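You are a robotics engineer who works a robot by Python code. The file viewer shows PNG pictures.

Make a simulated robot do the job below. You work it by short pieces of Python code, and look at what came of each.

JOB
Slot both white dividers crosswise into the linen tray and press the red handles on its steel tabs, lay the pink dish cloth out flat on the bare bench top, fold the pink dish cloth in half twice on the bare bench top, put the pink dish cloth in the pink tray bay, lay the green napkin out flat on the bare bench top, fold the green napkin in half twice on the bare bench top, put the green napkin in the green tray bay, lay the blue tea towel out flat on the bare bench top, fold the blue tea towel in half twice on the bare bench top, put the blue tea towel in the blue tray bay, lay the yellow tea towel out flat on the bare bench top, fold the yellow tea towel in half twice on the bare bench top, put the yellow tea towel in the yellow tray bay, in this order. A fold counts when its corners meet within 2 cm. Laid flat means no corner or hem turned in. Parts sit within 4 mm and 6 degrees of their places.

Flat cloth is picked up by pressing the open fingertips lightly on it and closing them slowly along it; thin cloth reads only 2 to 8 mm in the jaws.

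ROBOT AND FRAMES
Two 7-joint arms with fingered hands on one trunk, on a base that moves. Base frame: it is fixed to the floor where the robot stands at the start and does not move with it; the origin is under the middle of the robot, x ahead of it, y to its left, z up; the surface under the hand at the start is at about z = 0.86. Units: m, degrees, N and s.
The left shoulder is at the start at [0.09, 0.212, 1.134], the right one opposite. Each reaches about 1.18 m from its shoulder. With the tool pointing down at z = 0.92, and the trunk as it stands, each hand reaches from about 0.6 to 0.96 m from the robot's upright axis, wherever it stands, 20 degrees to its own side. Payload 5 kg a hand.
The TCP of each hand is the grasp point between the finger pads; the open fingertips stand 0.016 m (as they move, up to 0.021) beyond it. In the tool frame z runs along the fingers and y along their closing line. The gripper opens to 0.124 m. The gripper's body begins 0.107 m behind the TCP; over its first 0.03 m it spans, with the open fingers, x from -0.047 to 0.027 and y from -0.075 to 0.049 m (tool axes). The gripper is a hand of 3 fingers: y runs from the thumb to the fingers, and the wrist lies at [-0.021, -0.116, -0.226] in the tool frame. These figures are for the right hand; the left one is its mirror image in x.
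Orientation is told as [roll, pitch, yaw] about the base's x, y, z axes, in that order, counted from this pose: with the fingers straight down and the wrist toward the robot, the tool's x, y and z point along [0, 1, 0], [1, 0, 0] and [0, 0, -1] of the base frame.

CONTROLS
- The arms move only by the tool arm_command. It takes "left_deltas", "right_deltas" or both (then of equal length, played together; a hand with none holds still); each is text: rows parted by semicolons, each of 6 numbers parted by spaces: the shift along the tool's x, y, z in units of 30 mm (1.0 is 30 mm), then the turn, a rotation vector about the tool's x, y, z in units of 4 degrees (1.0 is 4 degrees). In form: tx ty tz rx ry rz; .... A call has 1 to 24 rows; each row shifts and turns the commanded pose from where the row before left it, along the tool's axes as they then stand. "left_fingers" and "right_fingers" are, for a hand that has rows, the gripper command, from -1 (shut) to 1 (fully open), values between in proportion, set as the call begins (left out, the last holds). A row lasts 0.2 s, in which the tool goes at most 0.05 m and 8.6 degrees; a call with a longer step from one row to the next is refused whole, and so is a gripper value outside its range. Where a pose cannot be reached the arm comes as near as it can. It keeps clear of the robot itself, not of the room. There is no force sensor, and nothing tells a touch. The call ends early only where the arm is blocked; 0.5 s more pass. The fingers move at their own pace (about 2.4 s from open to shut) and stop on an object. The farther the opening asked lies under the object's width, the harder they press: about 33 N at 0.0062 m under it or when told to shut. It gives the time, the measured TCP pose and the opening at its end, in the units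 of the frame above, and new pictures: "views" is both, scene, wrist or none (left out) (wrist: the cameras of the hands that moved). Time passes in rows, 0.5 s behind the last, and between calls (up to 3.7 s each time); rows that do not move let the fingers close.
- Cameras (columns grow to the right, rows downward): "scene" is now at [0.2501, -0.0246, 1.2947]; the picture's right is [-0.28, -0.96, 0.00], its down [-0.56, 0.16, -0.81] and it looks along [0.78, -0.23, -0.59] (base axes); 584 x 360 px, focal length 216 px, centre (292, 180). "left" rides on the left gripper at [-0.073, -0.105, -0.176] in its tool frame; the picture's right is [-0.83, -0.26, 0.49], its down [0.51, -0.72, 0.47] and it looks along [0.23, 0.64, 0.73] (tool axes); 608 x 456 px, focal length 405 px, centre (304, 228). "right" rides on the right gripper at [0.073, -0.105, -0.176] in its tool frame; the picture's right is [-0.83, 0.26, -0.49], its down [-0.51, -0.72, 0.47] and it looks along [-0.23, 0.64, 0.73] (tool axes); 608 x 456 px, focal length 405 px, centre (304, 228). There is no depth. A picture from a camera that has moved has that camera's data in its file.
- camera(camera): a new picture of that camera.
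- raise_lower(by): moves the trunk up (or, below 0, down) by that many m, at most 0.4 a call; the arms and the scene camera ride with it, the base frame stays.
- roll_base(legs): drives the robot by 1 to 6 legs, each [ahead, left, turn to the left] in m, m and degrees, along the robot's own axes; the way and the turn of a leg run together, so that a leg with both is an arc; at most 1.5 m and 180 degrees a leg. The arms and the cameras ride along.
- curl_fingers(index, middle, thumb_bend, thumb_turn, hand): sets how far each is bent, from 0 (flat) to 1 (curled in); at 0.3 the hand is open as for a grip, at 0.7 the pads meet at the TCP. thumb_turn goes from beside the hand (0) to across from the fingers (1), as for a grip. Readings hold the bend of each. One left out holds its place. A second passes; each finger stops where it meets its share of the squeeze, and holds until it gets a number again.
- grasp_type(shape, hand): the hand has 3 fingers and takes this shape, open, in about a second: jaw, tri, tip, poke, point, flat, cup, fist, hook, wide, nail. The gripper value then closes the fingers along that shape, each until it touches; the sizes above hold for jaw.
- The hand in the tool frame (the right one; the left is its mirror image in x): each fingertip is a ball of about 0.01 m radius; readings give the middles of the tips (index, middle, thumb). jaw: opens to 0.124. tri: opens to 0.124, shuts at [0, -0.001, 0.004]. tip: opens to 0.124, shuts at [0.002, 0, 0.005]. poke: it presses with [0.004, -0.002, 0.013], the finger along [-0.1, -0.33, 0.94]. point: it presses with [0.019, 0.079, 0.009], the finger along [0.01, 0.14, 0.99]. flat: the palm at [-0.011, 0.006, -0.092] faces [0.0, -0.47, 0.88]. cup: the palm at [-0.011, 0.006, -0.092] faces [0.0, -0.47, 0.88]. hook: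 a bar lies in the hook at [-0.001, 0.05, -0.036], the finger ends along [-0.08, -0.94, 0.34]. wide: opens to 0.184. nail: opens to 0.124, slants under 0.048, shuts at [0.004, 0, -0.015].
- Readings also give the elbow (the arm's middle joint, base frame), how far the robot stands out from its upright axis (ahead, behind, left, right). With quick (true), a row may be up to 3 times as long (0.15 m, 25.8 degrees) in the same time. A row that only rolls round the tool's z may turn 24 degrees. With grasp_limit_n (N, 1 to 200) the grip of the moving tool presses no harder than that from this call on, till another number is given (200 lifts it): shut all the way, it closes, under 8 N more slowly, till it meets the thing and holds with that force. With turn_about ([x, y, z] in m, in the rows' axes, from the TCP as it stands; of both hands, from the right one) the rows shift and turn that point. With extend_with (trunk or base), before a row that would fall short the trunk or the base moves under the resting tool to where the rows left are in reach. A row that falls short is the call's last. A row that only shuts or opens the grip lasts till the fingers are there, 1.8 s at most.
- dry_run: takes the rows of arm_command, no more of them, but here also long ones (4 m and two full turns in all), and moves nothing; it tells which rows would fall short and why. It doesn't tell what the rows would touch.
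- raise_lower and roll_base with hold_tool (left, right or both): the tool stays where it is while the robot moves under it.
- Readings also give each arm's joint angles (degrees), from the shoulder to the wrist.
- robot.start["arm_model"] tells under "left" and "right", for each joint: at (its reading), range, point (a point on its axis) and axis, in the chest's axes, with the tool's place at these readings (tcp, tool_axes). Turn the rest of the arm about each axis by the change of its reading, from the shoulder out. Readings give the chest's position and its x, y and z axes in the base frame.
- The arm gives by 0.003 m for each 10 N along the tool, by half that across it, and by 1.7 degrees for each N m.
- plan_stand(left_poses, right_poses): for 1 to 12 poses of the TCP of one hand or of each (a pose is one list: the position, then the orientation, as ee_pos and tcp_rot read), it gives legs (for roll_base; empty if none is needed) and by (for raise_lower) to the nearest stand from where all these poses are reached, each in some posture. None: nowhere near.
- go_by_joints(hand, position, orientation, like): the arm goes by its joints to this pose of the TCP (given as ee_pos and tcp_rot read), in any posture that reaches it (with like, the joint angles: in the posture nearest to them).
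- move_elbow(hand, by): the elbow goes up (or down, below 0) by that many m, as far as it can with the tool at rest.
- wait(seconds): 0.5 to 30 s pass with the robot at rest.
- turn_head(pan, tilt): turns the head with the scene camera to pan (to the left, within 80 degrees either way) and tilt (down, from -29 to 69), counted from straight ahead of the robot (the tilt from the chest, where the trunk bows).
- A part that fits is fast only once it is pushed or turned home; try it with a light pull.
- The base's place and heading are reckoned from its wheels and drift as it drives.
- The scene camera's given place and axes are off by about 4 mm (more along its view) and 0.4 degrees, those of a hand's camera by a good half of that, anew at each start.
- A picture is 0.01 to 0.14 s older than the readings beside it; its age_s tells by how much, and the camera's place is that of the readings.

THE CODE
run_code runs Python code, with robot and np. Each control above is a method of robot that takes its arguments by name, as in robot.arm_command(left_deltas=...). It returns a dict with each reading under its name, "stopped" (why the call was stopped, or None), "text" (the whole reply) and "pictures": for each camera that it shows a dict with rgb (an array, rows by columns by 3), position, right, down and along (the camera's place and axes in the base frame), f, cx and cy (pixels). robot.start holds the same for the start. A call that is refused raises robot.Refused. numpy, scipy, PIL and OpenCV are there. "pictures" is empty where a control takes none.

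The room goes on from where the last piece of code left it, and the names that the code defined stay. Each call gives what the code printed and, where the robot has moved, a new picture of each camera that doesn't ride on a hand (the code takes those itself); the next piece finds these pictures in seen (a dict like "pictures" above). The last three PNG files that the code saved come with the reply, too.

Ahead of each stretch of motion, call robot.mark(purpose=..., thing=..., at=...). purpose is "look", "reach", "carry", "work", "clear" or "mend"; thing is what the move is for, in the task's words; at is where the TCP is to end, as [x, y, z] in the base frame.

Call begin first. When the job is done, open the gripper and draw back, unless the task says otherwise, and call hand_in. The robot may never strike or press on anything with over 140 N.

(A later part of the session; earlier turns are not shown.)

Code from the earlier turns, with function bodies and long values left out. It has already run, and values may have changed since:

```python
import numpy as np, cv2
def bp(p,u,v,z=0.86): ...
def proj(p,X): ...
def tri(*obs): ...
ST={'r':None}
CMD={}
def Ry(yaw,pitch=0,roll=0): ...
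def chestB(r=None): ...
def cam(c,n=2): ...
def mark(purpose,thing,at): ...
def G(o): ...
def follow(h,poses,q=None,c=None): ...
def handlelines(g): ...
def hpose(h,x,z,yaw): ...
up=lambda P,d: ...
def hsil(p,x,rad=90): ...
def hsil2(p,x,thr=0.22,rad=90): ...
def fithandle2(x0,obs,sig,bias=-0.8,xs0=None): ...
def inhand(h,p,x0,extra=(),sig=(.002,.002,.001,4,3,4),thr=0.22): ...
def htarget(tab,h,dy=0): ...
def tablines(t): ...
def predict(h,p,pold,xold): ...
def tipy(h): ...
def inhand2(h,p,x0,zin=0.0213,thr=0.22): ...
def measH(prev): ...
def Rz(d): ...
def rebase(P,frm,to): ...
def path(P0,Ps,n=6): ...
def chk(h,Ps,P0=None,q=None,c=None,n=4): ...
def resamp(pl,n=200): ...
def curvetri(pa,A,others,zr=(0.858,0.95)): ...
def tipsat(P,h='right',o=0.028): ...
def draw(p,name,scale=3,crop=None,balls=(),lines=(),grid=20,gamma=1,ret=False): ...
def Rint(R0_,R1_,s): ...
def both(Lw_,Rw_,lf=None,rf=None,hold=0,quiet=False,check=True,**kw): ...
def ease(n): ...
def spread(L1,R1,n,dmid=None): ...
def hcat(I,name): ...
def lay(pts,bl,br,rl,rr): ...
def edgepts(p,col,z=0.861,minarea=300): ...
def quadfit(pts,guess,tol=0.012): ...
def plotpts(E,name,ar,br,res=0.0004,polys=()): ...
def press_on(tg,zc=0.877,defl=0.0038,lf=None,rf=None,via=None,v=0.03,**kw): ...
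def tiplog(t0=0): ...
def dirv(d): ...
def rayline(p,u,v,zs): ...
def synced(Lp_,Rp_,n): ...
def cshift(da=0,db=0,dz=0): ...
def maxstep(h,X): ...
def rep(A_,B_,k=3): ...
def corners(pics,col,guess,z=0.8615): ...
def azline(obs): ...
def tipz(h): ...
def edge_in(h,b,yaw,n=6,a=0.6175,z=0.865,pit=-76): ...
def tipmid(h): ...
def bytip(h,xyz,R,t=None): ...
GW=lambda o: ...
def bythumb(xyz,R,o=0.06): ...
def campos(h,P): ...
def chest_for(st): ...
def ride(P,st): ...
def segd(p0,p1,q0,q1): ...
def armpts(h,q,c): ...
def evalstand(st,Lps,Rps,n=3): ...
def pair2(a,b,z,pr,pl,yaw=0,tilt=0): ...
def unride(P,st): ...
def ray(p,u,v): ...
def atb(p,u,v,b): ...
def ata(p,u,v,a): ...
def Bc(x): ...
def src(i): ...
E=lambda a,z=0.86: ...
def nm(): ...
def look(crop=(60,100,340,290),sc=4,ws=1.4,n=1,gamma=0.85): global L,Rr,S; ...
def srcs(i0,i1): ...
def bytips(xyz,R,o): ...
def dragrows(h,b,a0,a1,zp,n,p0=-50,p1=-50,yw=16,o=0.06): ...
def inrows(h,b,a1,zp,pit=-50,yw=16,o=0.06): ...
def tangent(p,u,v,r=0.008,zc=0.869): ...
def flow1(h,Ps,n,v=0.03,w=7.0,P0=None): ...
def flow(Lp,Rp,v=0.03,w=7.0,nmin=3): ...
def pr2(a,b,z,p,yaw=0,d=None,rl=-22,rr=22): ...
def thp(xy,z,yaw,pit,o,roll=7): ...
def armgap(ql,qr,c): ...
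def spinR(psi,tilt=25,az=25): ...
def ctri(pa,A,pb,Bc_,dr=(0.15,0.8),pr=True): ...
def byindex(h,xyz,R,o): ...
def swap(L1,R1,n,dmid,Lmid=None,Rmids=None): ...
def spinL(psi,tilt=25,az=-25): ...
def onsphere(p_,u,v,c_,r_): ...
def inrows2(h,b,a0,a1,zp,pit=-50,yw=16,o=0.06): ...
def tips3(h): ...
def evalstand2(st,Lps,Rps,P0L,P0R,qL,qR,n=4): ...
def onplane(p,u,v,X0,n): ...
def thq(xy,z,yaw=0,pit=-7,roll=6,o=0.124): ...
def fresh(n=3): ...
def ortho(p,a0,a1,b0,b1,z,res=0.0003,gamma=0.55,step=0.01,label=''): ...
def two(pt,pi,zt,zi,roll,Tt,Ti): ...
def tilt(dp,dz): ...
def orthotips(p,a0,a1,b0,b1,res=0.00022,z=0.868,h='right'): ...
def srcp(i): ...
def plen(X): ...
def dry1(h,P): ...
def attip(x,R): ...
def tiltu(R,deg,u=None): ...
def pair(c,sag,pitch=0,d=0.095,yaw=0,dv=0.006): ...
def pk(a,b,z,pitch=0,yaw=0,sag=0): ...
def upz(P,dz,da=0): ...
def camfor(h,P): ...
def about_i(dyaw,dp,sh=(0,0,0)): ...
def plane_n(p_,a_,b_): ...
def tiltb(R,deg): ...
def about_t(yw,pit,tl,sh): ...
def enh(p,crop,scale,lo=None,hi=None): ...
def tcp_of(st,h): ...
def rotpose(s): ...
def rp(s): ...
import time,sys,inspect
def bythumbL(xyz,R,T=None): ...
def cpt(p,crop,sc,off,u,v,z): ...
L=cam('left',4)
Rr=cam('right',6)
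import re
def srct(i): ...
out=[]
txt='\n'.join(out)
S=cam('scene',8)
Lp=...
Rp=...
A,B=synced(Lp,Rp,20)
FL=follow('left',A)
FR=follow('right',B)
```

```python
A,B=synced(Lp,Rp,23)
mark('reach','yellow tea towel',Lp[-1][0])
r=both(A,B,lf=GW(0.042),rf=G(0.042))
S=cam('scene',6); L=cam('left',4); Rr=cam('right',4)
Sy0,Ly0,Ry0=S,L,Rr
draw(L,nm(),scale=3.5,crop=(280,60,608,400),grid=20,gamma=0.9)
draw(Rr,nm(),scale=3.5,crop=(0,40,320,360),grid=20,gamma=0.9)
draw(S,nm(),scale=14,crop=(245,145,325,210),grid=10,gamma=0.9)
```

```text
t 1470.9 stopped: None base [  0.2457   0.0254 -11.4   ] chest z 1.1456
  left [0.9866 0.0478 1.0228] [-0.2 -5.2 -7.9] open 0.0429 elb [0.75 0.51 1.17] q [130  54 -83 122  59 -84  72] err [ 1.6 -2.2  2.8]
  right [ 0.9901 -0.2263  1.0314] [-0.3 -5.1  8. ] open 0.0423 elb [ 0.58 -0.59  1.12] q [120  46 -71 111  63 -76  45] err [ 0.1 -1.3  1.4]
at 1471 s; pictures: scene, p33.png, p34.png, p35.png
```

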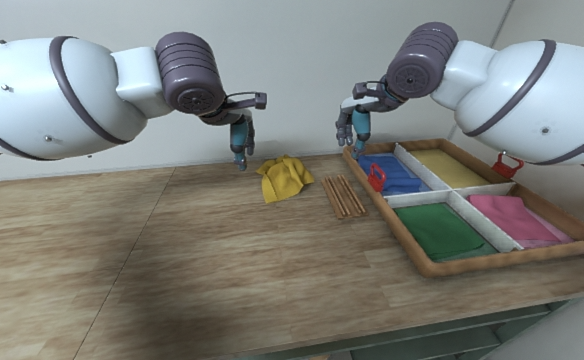

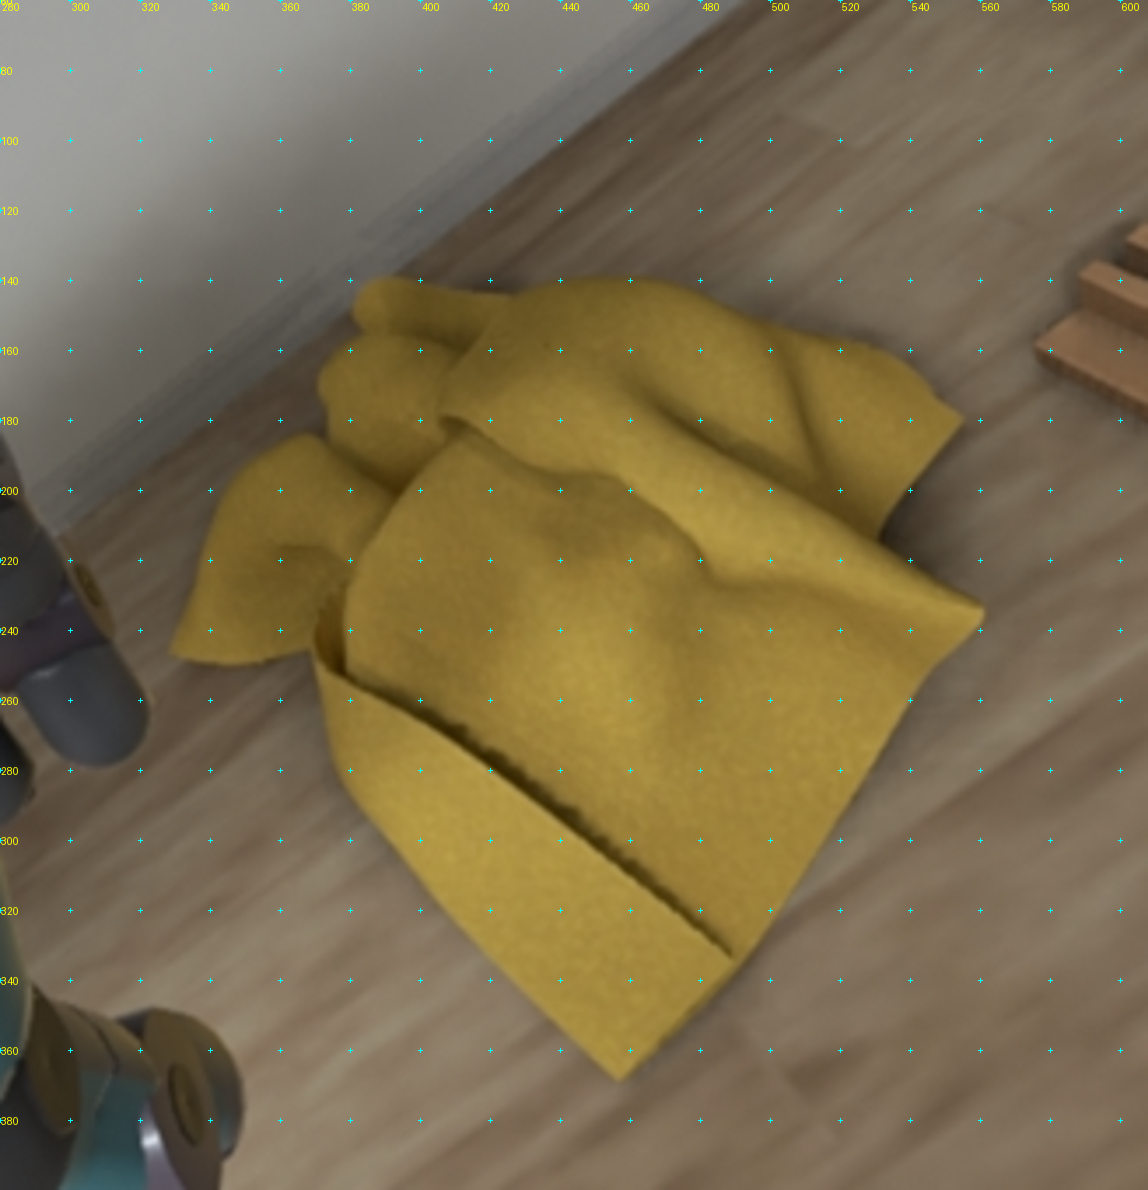

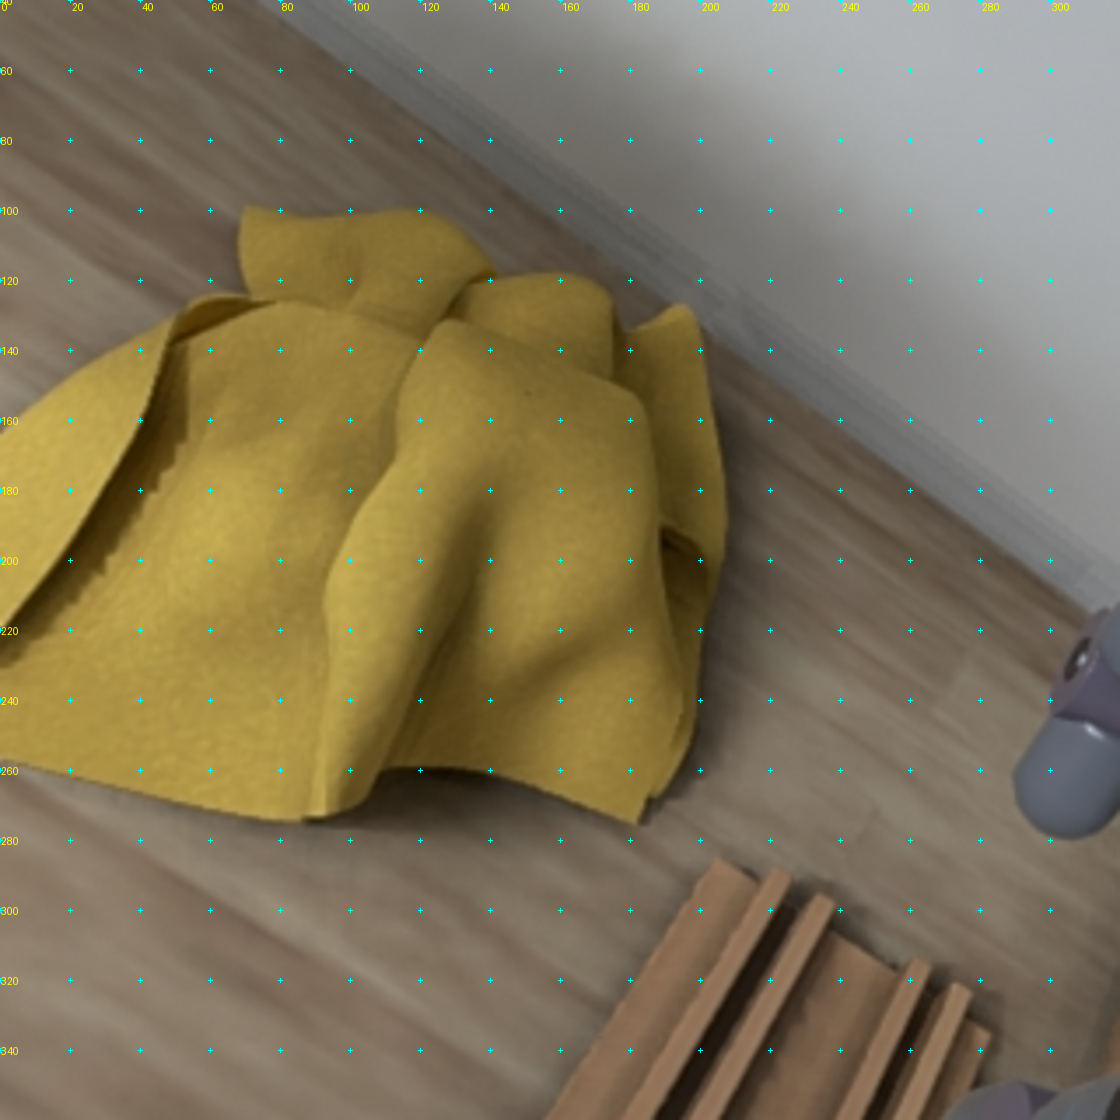

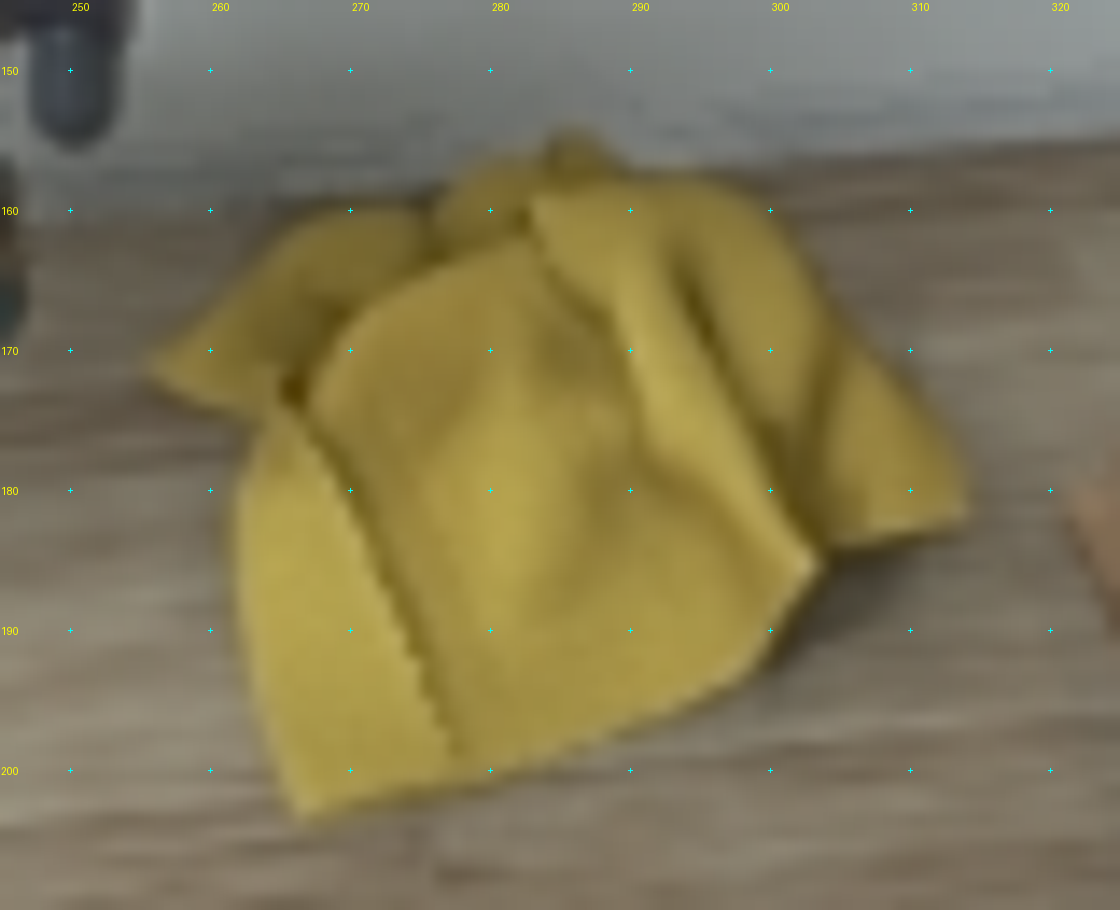

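```python
pts={'C1':[(L,490,334),(S,277.8,199.3)],'F':[(L,457,369),(S,266.3,203.7)],'C2':[(L,555,179),(Rr,183,275),(S,314,182)],'C3':[(L,329,246),(Rr,70,99),(S,255.3,171.3)],
'pleat':[(L,561,235),(Rr,91,273),(S,303.2,185.5)],'top':[(L,406,178),(Rr,127,131),(S,283,159)],'flapback':[(L,371,246),(Rr,55,126)],'b2':[(L,384,141),(Rr,194,127),(S,286,154)],'b3':[(L,368,184),(Rr,118,99.5)]}
XY={}
for k,o in pts.items():
    X,e=tri(*o); XY[k]=X; print(k,np.round(X,4),np.round(e,1).tolist())
hcat([ortho(L,0.95,1.25,-0.21,0.07,0.88,res=0.0003,gamma=0.9,step=0.02),ortho(Rr,0.95,1.25,-0.21,0.07,0.88,res=0.0003,gamma=0.9,step=0.02)],nm())
hcat([enh(L,(320,170,420,290),8),enh(Rr,(160,150,220,290),7),enh(Rr,(40,85,150,150),6)],nm())
```

```text
C1 [ 0.9882 -0.0294  0.8703] [[-1.0, 0.8], [0.3, -0.1]]
F [0.9839 0.006  0.8603] [[-1.0, 0.6], [0.3, -0.0]]
C2 [ 1.0711 -0.1577  0.8624] [[-1.4, 1.4], [-0.5, 0.0], [0.5, -0.2]]
C3 [1.1647 0.0428 0.8622] [[-0.3, 1.4], [0.7, 1.3], [-0.0, -0.4]]
pleat [ 1.0033 -0.1077  0.904 ] [[-0.1, 2.2], [1.0, -0.3], [0.2, -0.3]]
top [ 1.0993 -0.0544  0.9437] [[1.1, 0.0], [0.6, 0.8], [-0.4, -0.2]]
flapback [1.0943 0.0027 0.9039] [[1.2, 1.4], [1.2, -1.5]]
b2 [ 1.1987 -0.0727  0.906 ] [[1.1, 0.8], [0.7, 0.4], [-0.4, -0.3]]
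b3 [ 1.1219 -0.0273  0.944 ] [[-0.3, -0.4], [-0.3, 0.4]]
at 1471 s; pictures: p36.png, p37.png
```

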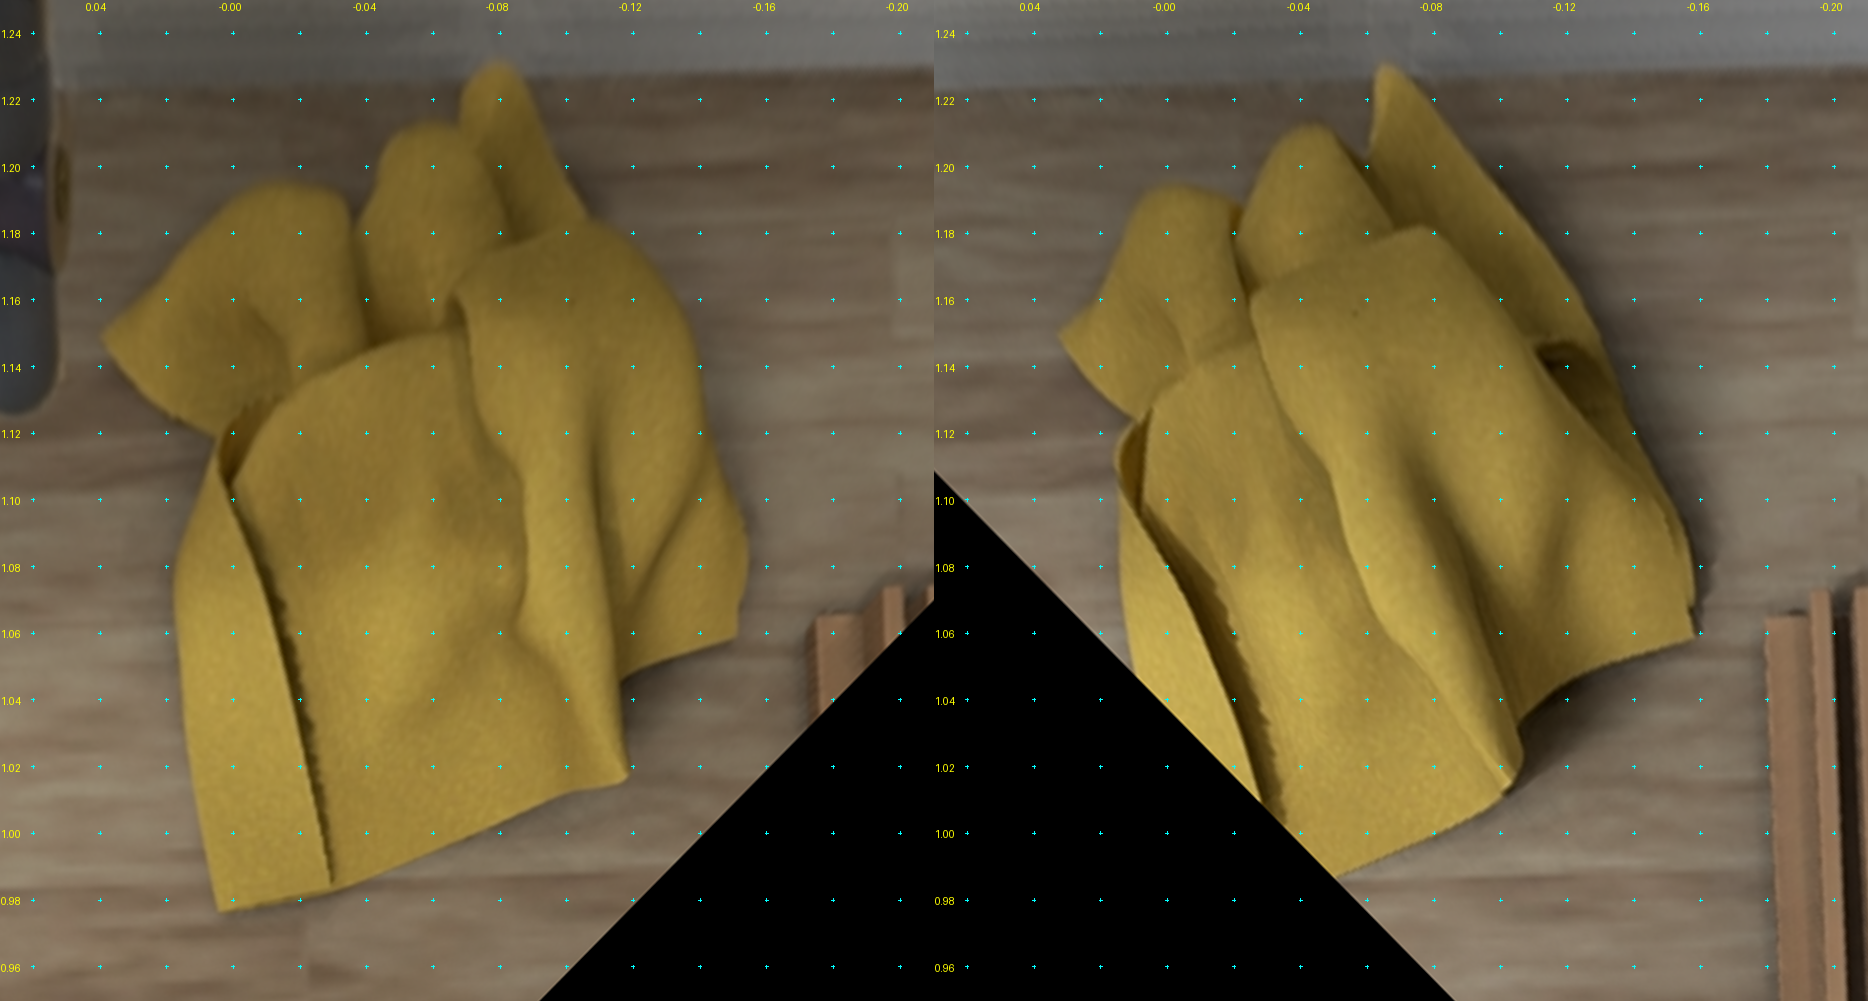

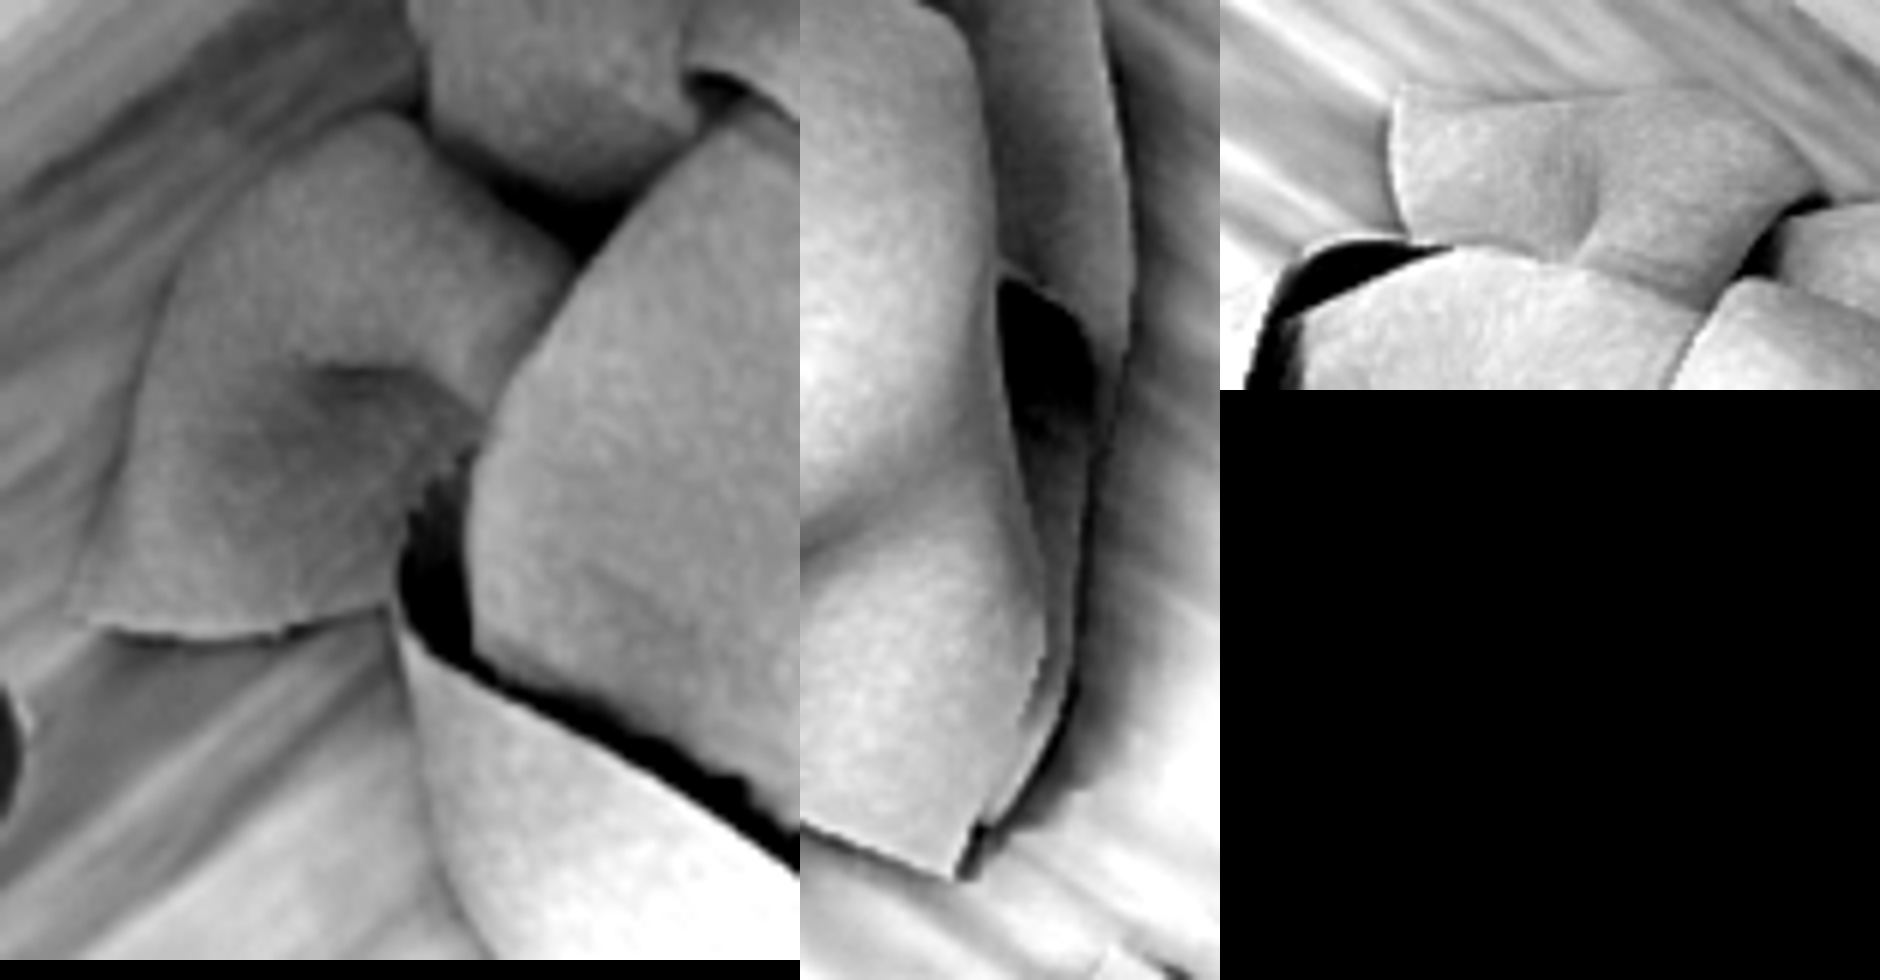

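```python
def curve_tri(p1,pts1,p2,poly2):
    poly2=np.array(poly2,float); t=np.linspace(0,len(poly2)-1,200); Q=np.c_[np.interp(t,range(len(poly2)),poly2[:,0]),np.interp(t,range(len(poly2)),poly2[:,1])]
    out=[]
    for u,v in pts1:
        d1=ray(p1,u,v); best=None
        for q in Q:
            d2=ray(p2,*q); n=np.cross(d1,d2); e=abs((p2['position']-p1['position'])@n)/np.linalg.norm(n)
            if best is None or e<best[0]: best=(e,q)
        X,e=tri((p1,u,v),(p2,*best[1])); out.append(X); print((u,v),np.round(best[1],1),np.round(X,4),round(best[0]*1000,1))
    return np.array(out)
hcat([draw(L,None,scale=7,crop=(365,235,505,375),grid=10,gamma=1,ret=True),draw(Rr,None,scale=7,crop=(0,115,90,255),grid=10,gamma=1,ret=True)],nm())
```

```text
at 1471 s; pictures: p38.png
```

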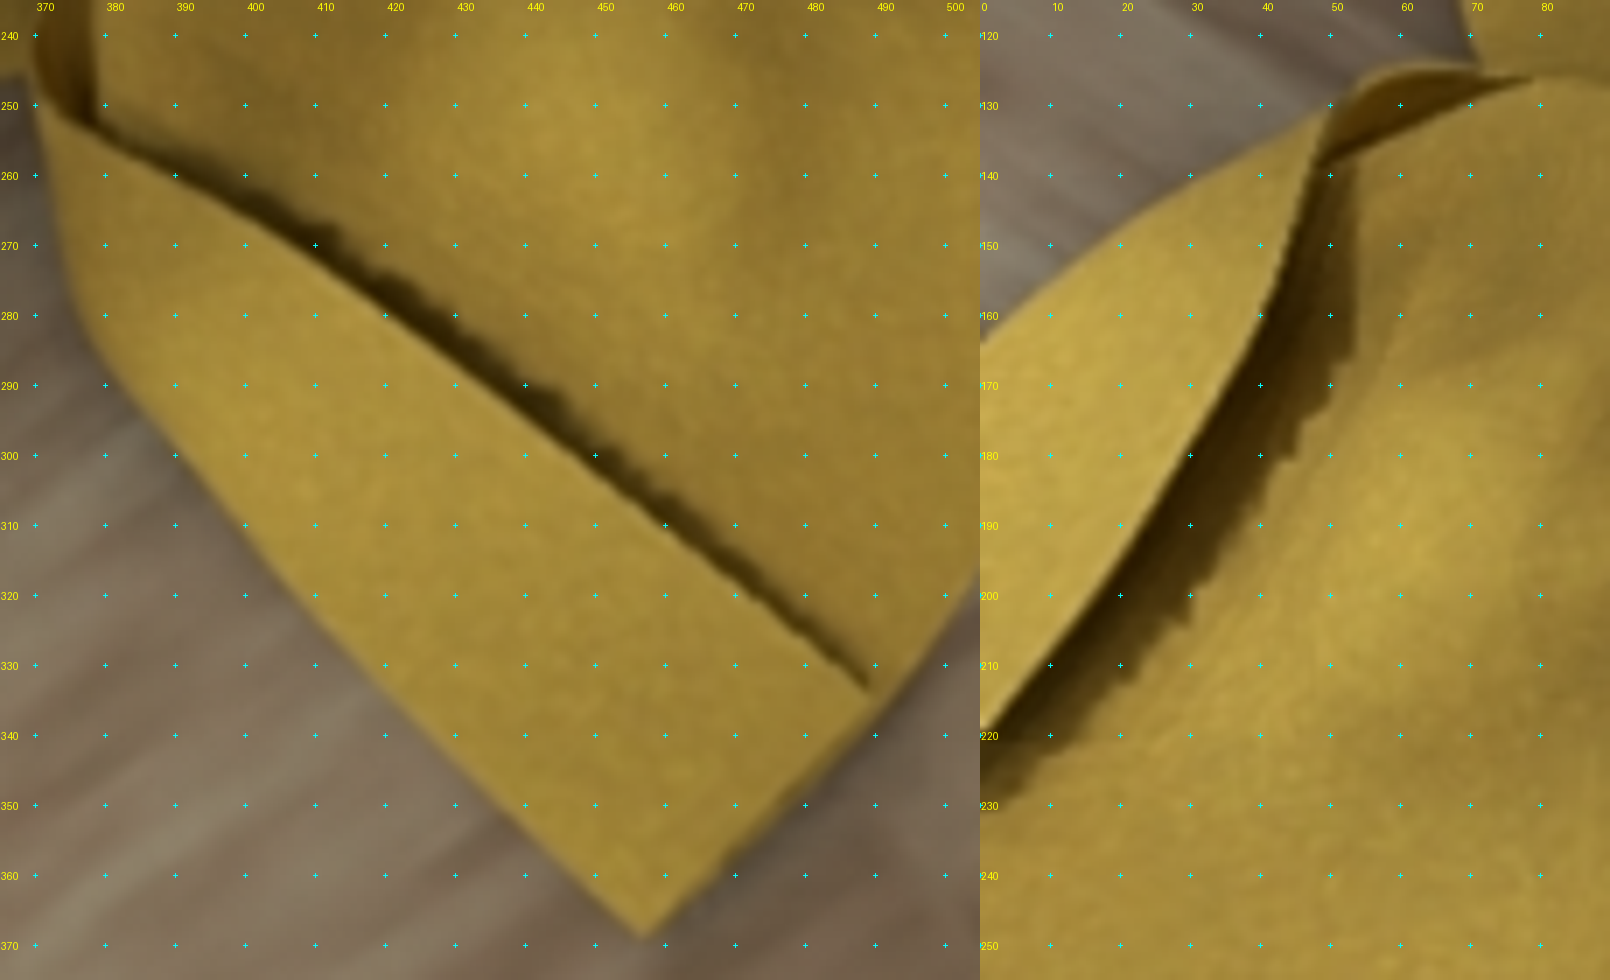

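```python
HEM=curve_tri(L,[(380,255),(390,260.5),(400,266),(410,272.5),(420,280),(430,288),(440,295.5),(450,303),(460,310.5),(470,318.5)],Rr,[(53,127),(48,136),(45,147),(40,160),(30,178),(20,194),(10,207),(0,219)])
print()
SH=curve_tri(L,[(390,256),(400,261.5),(411,267),(421,274),(430,281),(443,291),(452,299),(461,306),(470,315)],Rr,[(53.5,140),(53.5,165),(49,173),(44,181),(38,189),(33,198),(28,205),(21,213),(12,221),(2,230)])
print()
FO=[bp(L,u,v,0.865) for u,v in ((457,369),(430,344),(400,314),(377,284))]; print(np.round(FO,4))
# dense surface of the dome by patch matching
from scipy.ndimage import map_coordinates,gaussian_filter
def gray(p): 
    g=p['rgb'].astype(float).mean(2); return g-gaussian_filter(g,2.5)
GL,GR=gray(L),gray(Rr)
def patch(p,g,X):
    d=X-p['position']; zz=d@p['along']; return map_coordinates(g,[p['cy']+p['f']*(d@p['down'])/zz,p['cx']+p['f']*(d@p['right'])/zz],order=1)
for a in (1.01,1.03,1.05,1.07):
    row=[]
    for b in (-0.04,-0.05,-0.06):
        ga,gb=np.meshgrid(np.linspace(-.009,.009,25),np.linspace(-.009,.009,25)); best=(-1,)
        for z in np.arange(0.86,0.93,0.001):
            for sa in (0,0.25,0.5):
                for sb in (0,-0.3,-0.6):
                    X=np.stack([a+ga,b+gb,z+sa*ga+sb*gb],-1).reshape(-1,3); c=np.corrcoef(patch(L,GL,X),patch(Rr,GR,X))[0,1]
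                    if c>best[0]: best=(round(c,2),round(z,3),sa,sb)
        row.append(tuple(float(x) for x in best))
    print(a,row)
```

```text
(380, 255) [ 49.3 133.6] [1.0856 0.001  0.8995] 0.1
(390, 260.5) [ 45.7 144.3] [ 1.0777 -0.0031  0.8953] 0.1
(400, 266) [ 42.  154.8] [ 1.0697 -0.0072  0.8914] 0.0
(410, 272.5) [ 36.9 165.5] [ 1.0611 -0.0107  0.8875] 0.1
(420, 280) [ 31.  176.3] [ 1.0522 -0.0136  0.8832] 0.1
(430, 288) [ 24.3 187.2] [ 1.0432 -0.0162  0.879 ] 0.1
(440, 295.5) [ 17.2 197.6] [ 1.0338 -0.019   0.8762] 0.0
(450, 303) [  9.8 207.2] [ 1.0243 -0.0215  0.8749] 0.2
(460, 310.5) [  1.8 216.9] [ 1.0147 -0.024   0.874 ] 0.0
(470, 318.5) [  0. 219.] [ 1.0077 -0.0261  0.8761] 6.9

(390, 256) [ 53.5 144.5] [ 1.0835 -0.0055  0.8931] 0.3
(400, 261.5) [ 53.5 158.1] [ 1.0804 -0.0097  0.8818] 0.1
(411, 267) [ 50.7 170. ] [ 1.0726 -0.0146  0.8764] 0.1
(421, 274) [ 44.5 180.2] [ 1.0626 -0.0178  0.8736] 0.0
(430, 281) [ 37.9 189.2] [ 1.0532 -0.0202  0.8714] 0.1
(443, 291) [ 29.3 203.2] [ 1.0411 -0.0237  0.8665] 0.1
(452, 299) [ 21.6 212.4] [ 1.0318 -0.0254  0.8643] 0.1
(461, 306) [ 12.8 220.3] [ 1.0214 -0.0274  0.8658] 0.1
(470, 315) [  2.9 229.2] [ 1.0114 -0.0284  0.865 ] 0.0

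[[0.9822 0.0049 0.865 ]
 [1.0098 0.011  0.865 ]
 [1.047  0.0178 0.865 ]
 [1.0867 0.0202 0.865 ]]
1.01 [(0.55, 0.867, 0.0, 0.0), (0.47, 0.864, 0.5, 0.0), (0.76, 0.864, 0.5, 0.0)]
1.03 [(0.36, 0.87, 0.25, -0.3), (0.27, 0.872, 0.5, 0.0), (0.33, 0.872, 0.5, 0.0)]
1.05 [(0.2, 0.914, 0.0, 0.0), (0.21, 0.918, 0.25, -0.6), (0.29, 0.93, 0.0, -0.6)]
1.07 [(0.43, 0.922, 0.5, -0.6), (0.47, 0.93, 0.5, -0.6), (0.25, 0.912, 0.0, -0.6)]
at 1471 s; pictures: none, as the robot has not moved
```

```python
TL=np.array(ST['r']['left_fingertips']); print(TL)
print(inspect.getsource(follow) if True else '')
for yw in (60,75,90,100):
    for pit,rl in ((0,0),(-15,0),(-25,0),(-15,15),(-25,15),(-15,-15)):
        P=bythumbL((1.035,-0.032,0.875),Ry(yw,pit,rl))
        F_=follow('left',path(CMD['left'],[upz(P,0.08),P],8))
        print(yw,pit,rl,round(float(max(x[1] for x in F_)),4),np.round(F_[-1][0]).astype(int).tolist(),'elb',np.round(F_[-1][2],2),'wrist',np.round(P[0]+P[1]@np.array([0.021,-0.116,-0.226]),2))
```

```text
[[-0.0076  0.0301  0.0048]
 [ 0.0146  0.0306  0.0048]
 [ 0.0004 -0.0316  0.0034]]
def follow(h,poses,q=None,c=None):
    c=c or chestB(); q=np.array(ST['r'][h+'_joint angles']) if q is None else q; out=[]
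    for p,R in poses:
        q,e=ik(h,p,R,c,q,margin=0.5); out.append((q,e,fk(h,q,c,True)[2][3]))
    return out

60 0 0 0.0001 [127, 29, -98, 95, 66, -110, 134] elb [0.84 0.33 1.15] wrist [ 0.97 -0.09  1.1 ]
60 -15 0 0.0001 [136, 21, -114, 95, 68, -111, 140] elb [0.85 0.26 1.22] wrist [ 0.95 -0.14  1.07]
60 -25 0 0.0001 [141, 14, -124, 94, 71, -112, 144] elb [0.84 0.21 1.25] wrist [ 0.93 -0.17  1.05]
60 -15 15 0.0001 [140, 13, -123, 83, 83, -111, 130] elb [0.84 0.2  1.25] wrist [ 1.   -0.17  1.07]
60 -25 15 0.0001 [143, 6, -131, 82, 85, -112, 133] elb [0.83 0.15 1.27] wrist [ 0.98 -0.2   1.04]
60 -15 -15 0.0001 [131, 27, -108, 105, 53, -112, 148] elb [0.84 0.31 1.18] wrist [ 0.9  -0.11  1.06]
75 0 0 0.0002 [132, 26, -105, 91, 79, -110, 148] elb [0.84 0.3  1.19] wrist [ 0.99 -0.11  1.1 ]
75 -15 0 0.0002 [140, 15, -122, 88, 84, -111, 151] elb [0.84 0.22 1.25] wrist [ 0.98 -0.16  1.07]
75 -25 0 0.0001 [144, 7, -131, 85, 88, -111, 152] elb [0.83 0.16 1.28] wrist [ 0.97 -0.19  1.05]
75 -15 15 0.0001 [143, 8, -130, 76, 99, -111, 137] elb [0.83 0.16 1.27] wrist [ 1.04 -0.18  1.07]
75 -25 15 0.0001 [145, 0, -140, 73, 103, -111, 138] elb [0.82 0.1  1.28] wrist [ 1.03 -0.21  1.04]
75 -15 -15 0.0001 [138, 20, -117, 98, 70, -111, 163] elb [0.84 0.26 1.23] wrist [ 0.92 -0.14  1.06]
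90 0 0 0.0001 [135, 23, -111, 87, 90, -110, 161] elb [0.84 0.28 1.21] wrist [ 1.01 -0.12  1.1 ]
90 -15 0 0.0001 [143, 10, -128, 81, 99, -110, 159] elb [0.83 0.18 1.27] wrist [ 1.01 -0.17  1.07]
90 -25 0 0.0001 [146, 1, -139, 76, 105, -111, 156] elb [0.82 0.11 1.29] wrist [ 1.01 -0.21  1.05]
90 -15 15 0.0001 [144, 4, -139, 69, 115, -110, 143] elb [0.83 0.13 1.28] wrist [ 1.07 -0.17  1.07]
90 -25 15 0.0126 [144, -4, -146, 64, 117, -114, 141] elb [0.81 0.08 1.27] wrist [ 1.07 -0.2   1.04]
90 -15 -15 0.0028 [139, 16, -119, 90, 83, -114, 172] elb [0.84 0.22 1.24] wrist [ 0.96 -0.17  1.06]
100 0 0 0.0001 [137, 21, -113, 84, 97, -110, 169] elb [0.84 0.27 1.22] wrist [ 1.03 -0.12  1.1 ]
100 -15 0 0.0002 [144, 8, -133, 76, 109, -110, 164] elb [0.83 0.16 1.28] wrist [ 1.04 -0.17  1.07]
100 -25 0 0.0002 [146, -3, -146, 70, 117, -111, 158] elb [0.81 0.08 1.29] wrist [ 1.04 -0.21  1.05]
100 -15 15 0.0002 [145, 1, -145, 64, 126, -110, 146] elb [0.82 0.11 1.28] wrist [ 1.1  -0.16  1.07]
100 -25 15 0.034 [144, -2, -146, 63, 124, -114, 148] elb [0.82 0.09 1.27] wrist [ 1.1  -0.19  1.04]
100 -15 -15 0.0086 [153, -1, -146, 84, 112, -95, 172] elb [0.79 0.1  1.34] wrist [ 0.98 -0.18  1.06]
at 1471 s; pictures: none, as the robot has not moved
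```

```python
Rf=Ry(80,-18,0)
Ph=bythumbL((1.036,-0.034,0.892),Rf)
Lp=[(np.array([1.0,0.045,1.015]),Ry(8,-5,0)),(np.array([1.022,0.02,0.985]),Ry(48,-9,0)),bythumbL((1.035,-0.033,0.925),Ry(76,-16,0)),Ph]
Rp=[(np.array([0.90,-0.235,1.025]),Ry(14,-9,0)),(np.array([0.79,-0.225,0.99]),Ry(24,-16,0))]
A=flow1('left',Lp,19,0.028,6.5); B=flow1('right',Rp,11,0.028,6); B=B+[B[-1]]*8
FL=follow('left',A); FR=follow('right',B)
def handpts(h,P):
    s=1 if h=='right' else -1
    return np.array([P[0]+P[1]@np.array(x) for x in ([0,0,0],[0,0,-0.08],[-s*0.01,-0.05,-0.15],[-s*0.021,-0.116,-0.226],[s*0.073,-0.105,-0.176])])
def handgap(x,y): return float(np.min(np.linalg.norm(handpts('left',x)[:,None]-handpts('right',y)[None],axis=2)))
print(maxstep('left',A),maxstep('right',B),'err',max(x[1] for x in FL+FR),'armgap',round(min(armgap(x[0],y[0],chestB()) for x,y in zip(FL,FR)),3),'hands',[round(handgap(x,y),2) for x,y in zip(A,B)])
print(np.round(FR[-1][0]),np.round(FR[-1][2],2),np.round(proj(camfor('right',B[-1]),np.array([1.0,-0.01,0.88]))),np.round(proj(camfor('left',A[-1]),np.array([1.0,-0.01,0.88]))))
```

```text
(np.float64(0.015), np.float64(6.1)) (np.float64(0.023), np.float64(2.5)) err 0.00015629482191228432 armgap 0.225 hands [0.16, 0.16, 0.17, 0.18, 0.2, 0.19, 0.2, 0.2, 0.22, 0.24, 0.24, 0.23, 0.23, 0.22, 0.22, 0.23, 0.23, 0.23, 0.23]
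[109.  71. -67. 142.  61. -57.  43.] [ 0.39 -0.67  1.1 ] [203. 144.] [268. 386.]
at 1471 s; pictures: none, as the robot has not moved
```

```python
Rp=[(np.array([0.91,-0.235,1.025]),Ry(14,-9,0)),(np.array([0.825,-0.225,0.99]),Ry(26,-16,0))]
B=flow1('right',Rp,10,0.028,6); B=B+[B[-1]]*9
print([round(handgap(x,y),2) for x,y in zip(A,B)])
mark('reach','yellow tea towel',bythumbL((1.005,0.0,0.884),Rf)[0])
r=both(A,B)
S=cam('scene',4); L=cam('left',3); Rr=cam('right',3)
print(np.round(tips3('left'),4))
Tt=[np.r_[1.035,-0.033,0.875]]
u,v=proj(Rr,np.array([1.02,-0.01,0.89])); cR=(int(u-80),int(v-70),int(u+80),int(v+70))
hcat([draw(L,None,scale=2,crop=(200,150,608,456),gamma=0.8,grid=20,ret=True,balls=Tt,lines=[HEM[:9]]),draw(Rr,None,scale=5,crop=cR,gamma=0.8,grid=20,ret=True,balls=Tt,lines=[HEM[:9]])],nm())
```

```text
[0.16, 0.16, 0.17, 0.18, 0.2, 0.19, 0.19, 0.2, 0.21, 0.22, 0.22, 0.21, 0.2, 0.2, 0.2, 0.19, 0.19, 0.19, 0.19]
t 1475.3 stopped: None base [  0.2457   0.0254 -11.3   ] chest z 1.1468
  left [ 1.0422 -0.0084  0.9063] [  0.4 -17.9  80. ] open 0.0429 elb [0.84 0.19 1.28] q [ 143   11 -126   84   91 -112  153] err [ 0.7 -2.8  1.3]
  right [ 0.8251 -0.2269  0.9908] [  0.  -15.9  25.9] open 0.0423 elb [ 0.41 -0.66  1.1 ] q [109  68 -68 137  63 -55  38] err [ 0.1 -1.9  0.8]
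[[ 1.0549  0.02    0.9109]
 [ 1.0331  0.0243  0.9112]
 [ 1.0367 -0.0369  0.8934]]
at 1475 s; pictures: scene, p39.png
```

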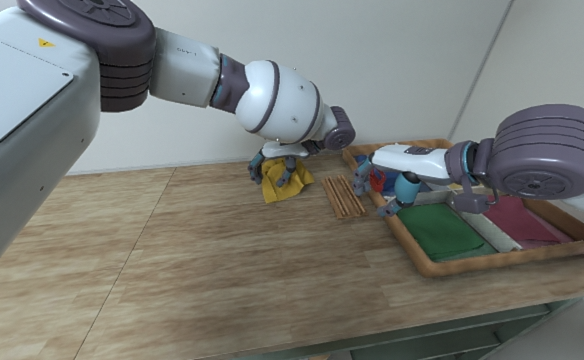

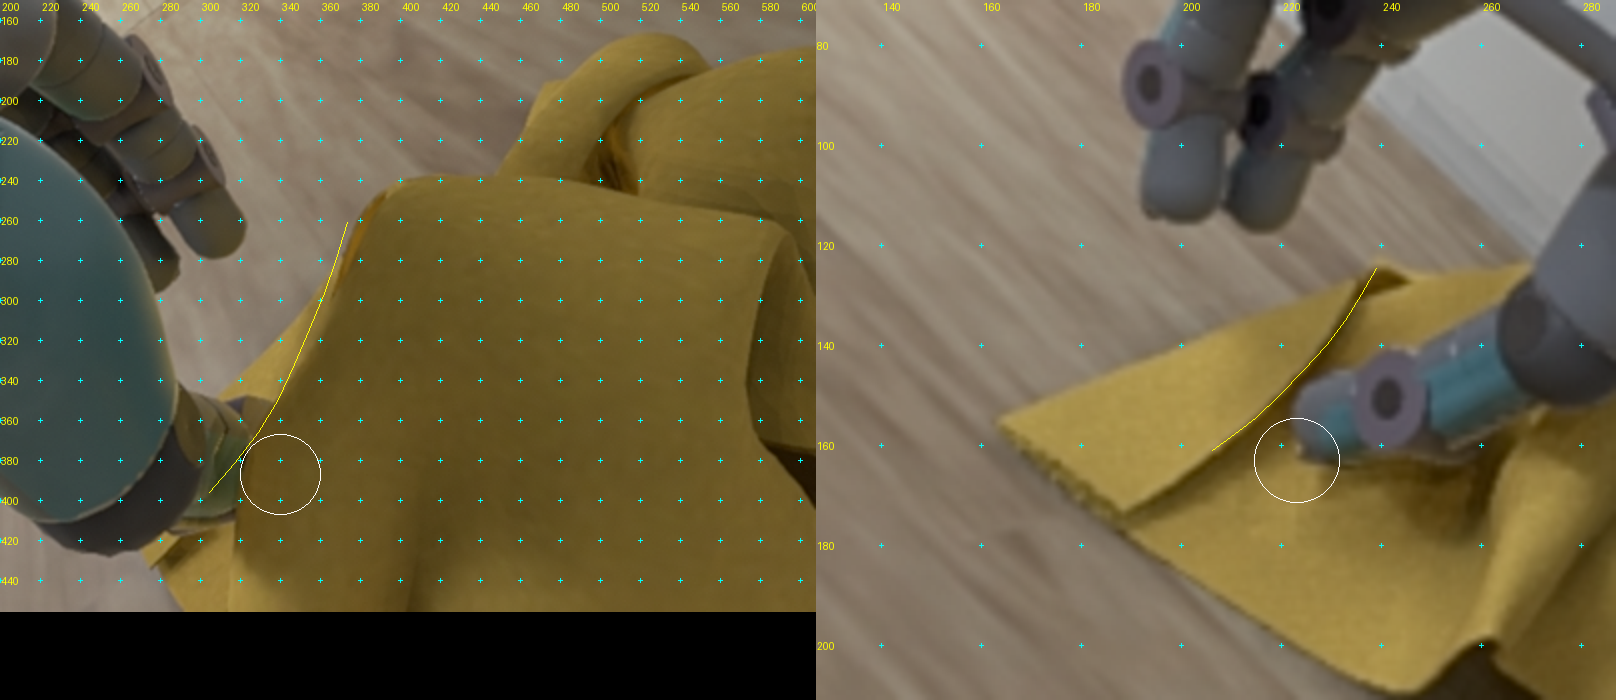

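```python
A=[bythumbL(x,Rf) for x in ((1.034,-0.032,0.881),(1.032,-0.031,0.8745),(1.032,-0.028,0.8735),(1.032,-0.0245,0.8755),(1.032,-0.021,0.880),(1.031,-0.016,0.8835),(1.028,-0.010,0.8845))]
r=both(A,None)
print(np.round(tips3('left'),4))
S=cam('scene',4); L=cam('left',3); Rr=cam('right',3)
hcat([draw(S,None,scale=10,crop=(245,150,315,215),gamma=0.8,grid=10,ret=True),draw(Rr,None,scale=5,crop=cR,gamma=0.8,grid=20,ret=True,lines=[HEM[:9]])],nm())
draw(L,nm(),scale=2.5,crop=(200,150,608,456),gamma=0.7,grid=20)
```

```text
t 1477.2 stopped: None base [  0.2457   0.0255 -11.3   ] chest z 1.1422
  left [1.0337 0.0164 0.8972] [  0.3 -18.   79.9] open 0.0429 elb [0.83 0.21 1.28] q [ 144   14 -127   88   91 -111  154] err [ 0.2 -2.1 -0.3]
  right [ 0.8251 -0.2268  0.9908] [  0.  -15.9  25.9] open 0.0423 elb [ 0.41 -0.67  1.09] q [110  68 -67 137  64 -56  38] err [ 0.1 -1.8  0.8]
[[ 1.0464  0.0447  0.9019]
 [ 1.0246  0.049   0.9022]
 [ 1.0282 -0.0121  0.8842]]
at 1477 s; pictures: scene, p0.png, p1.png
```

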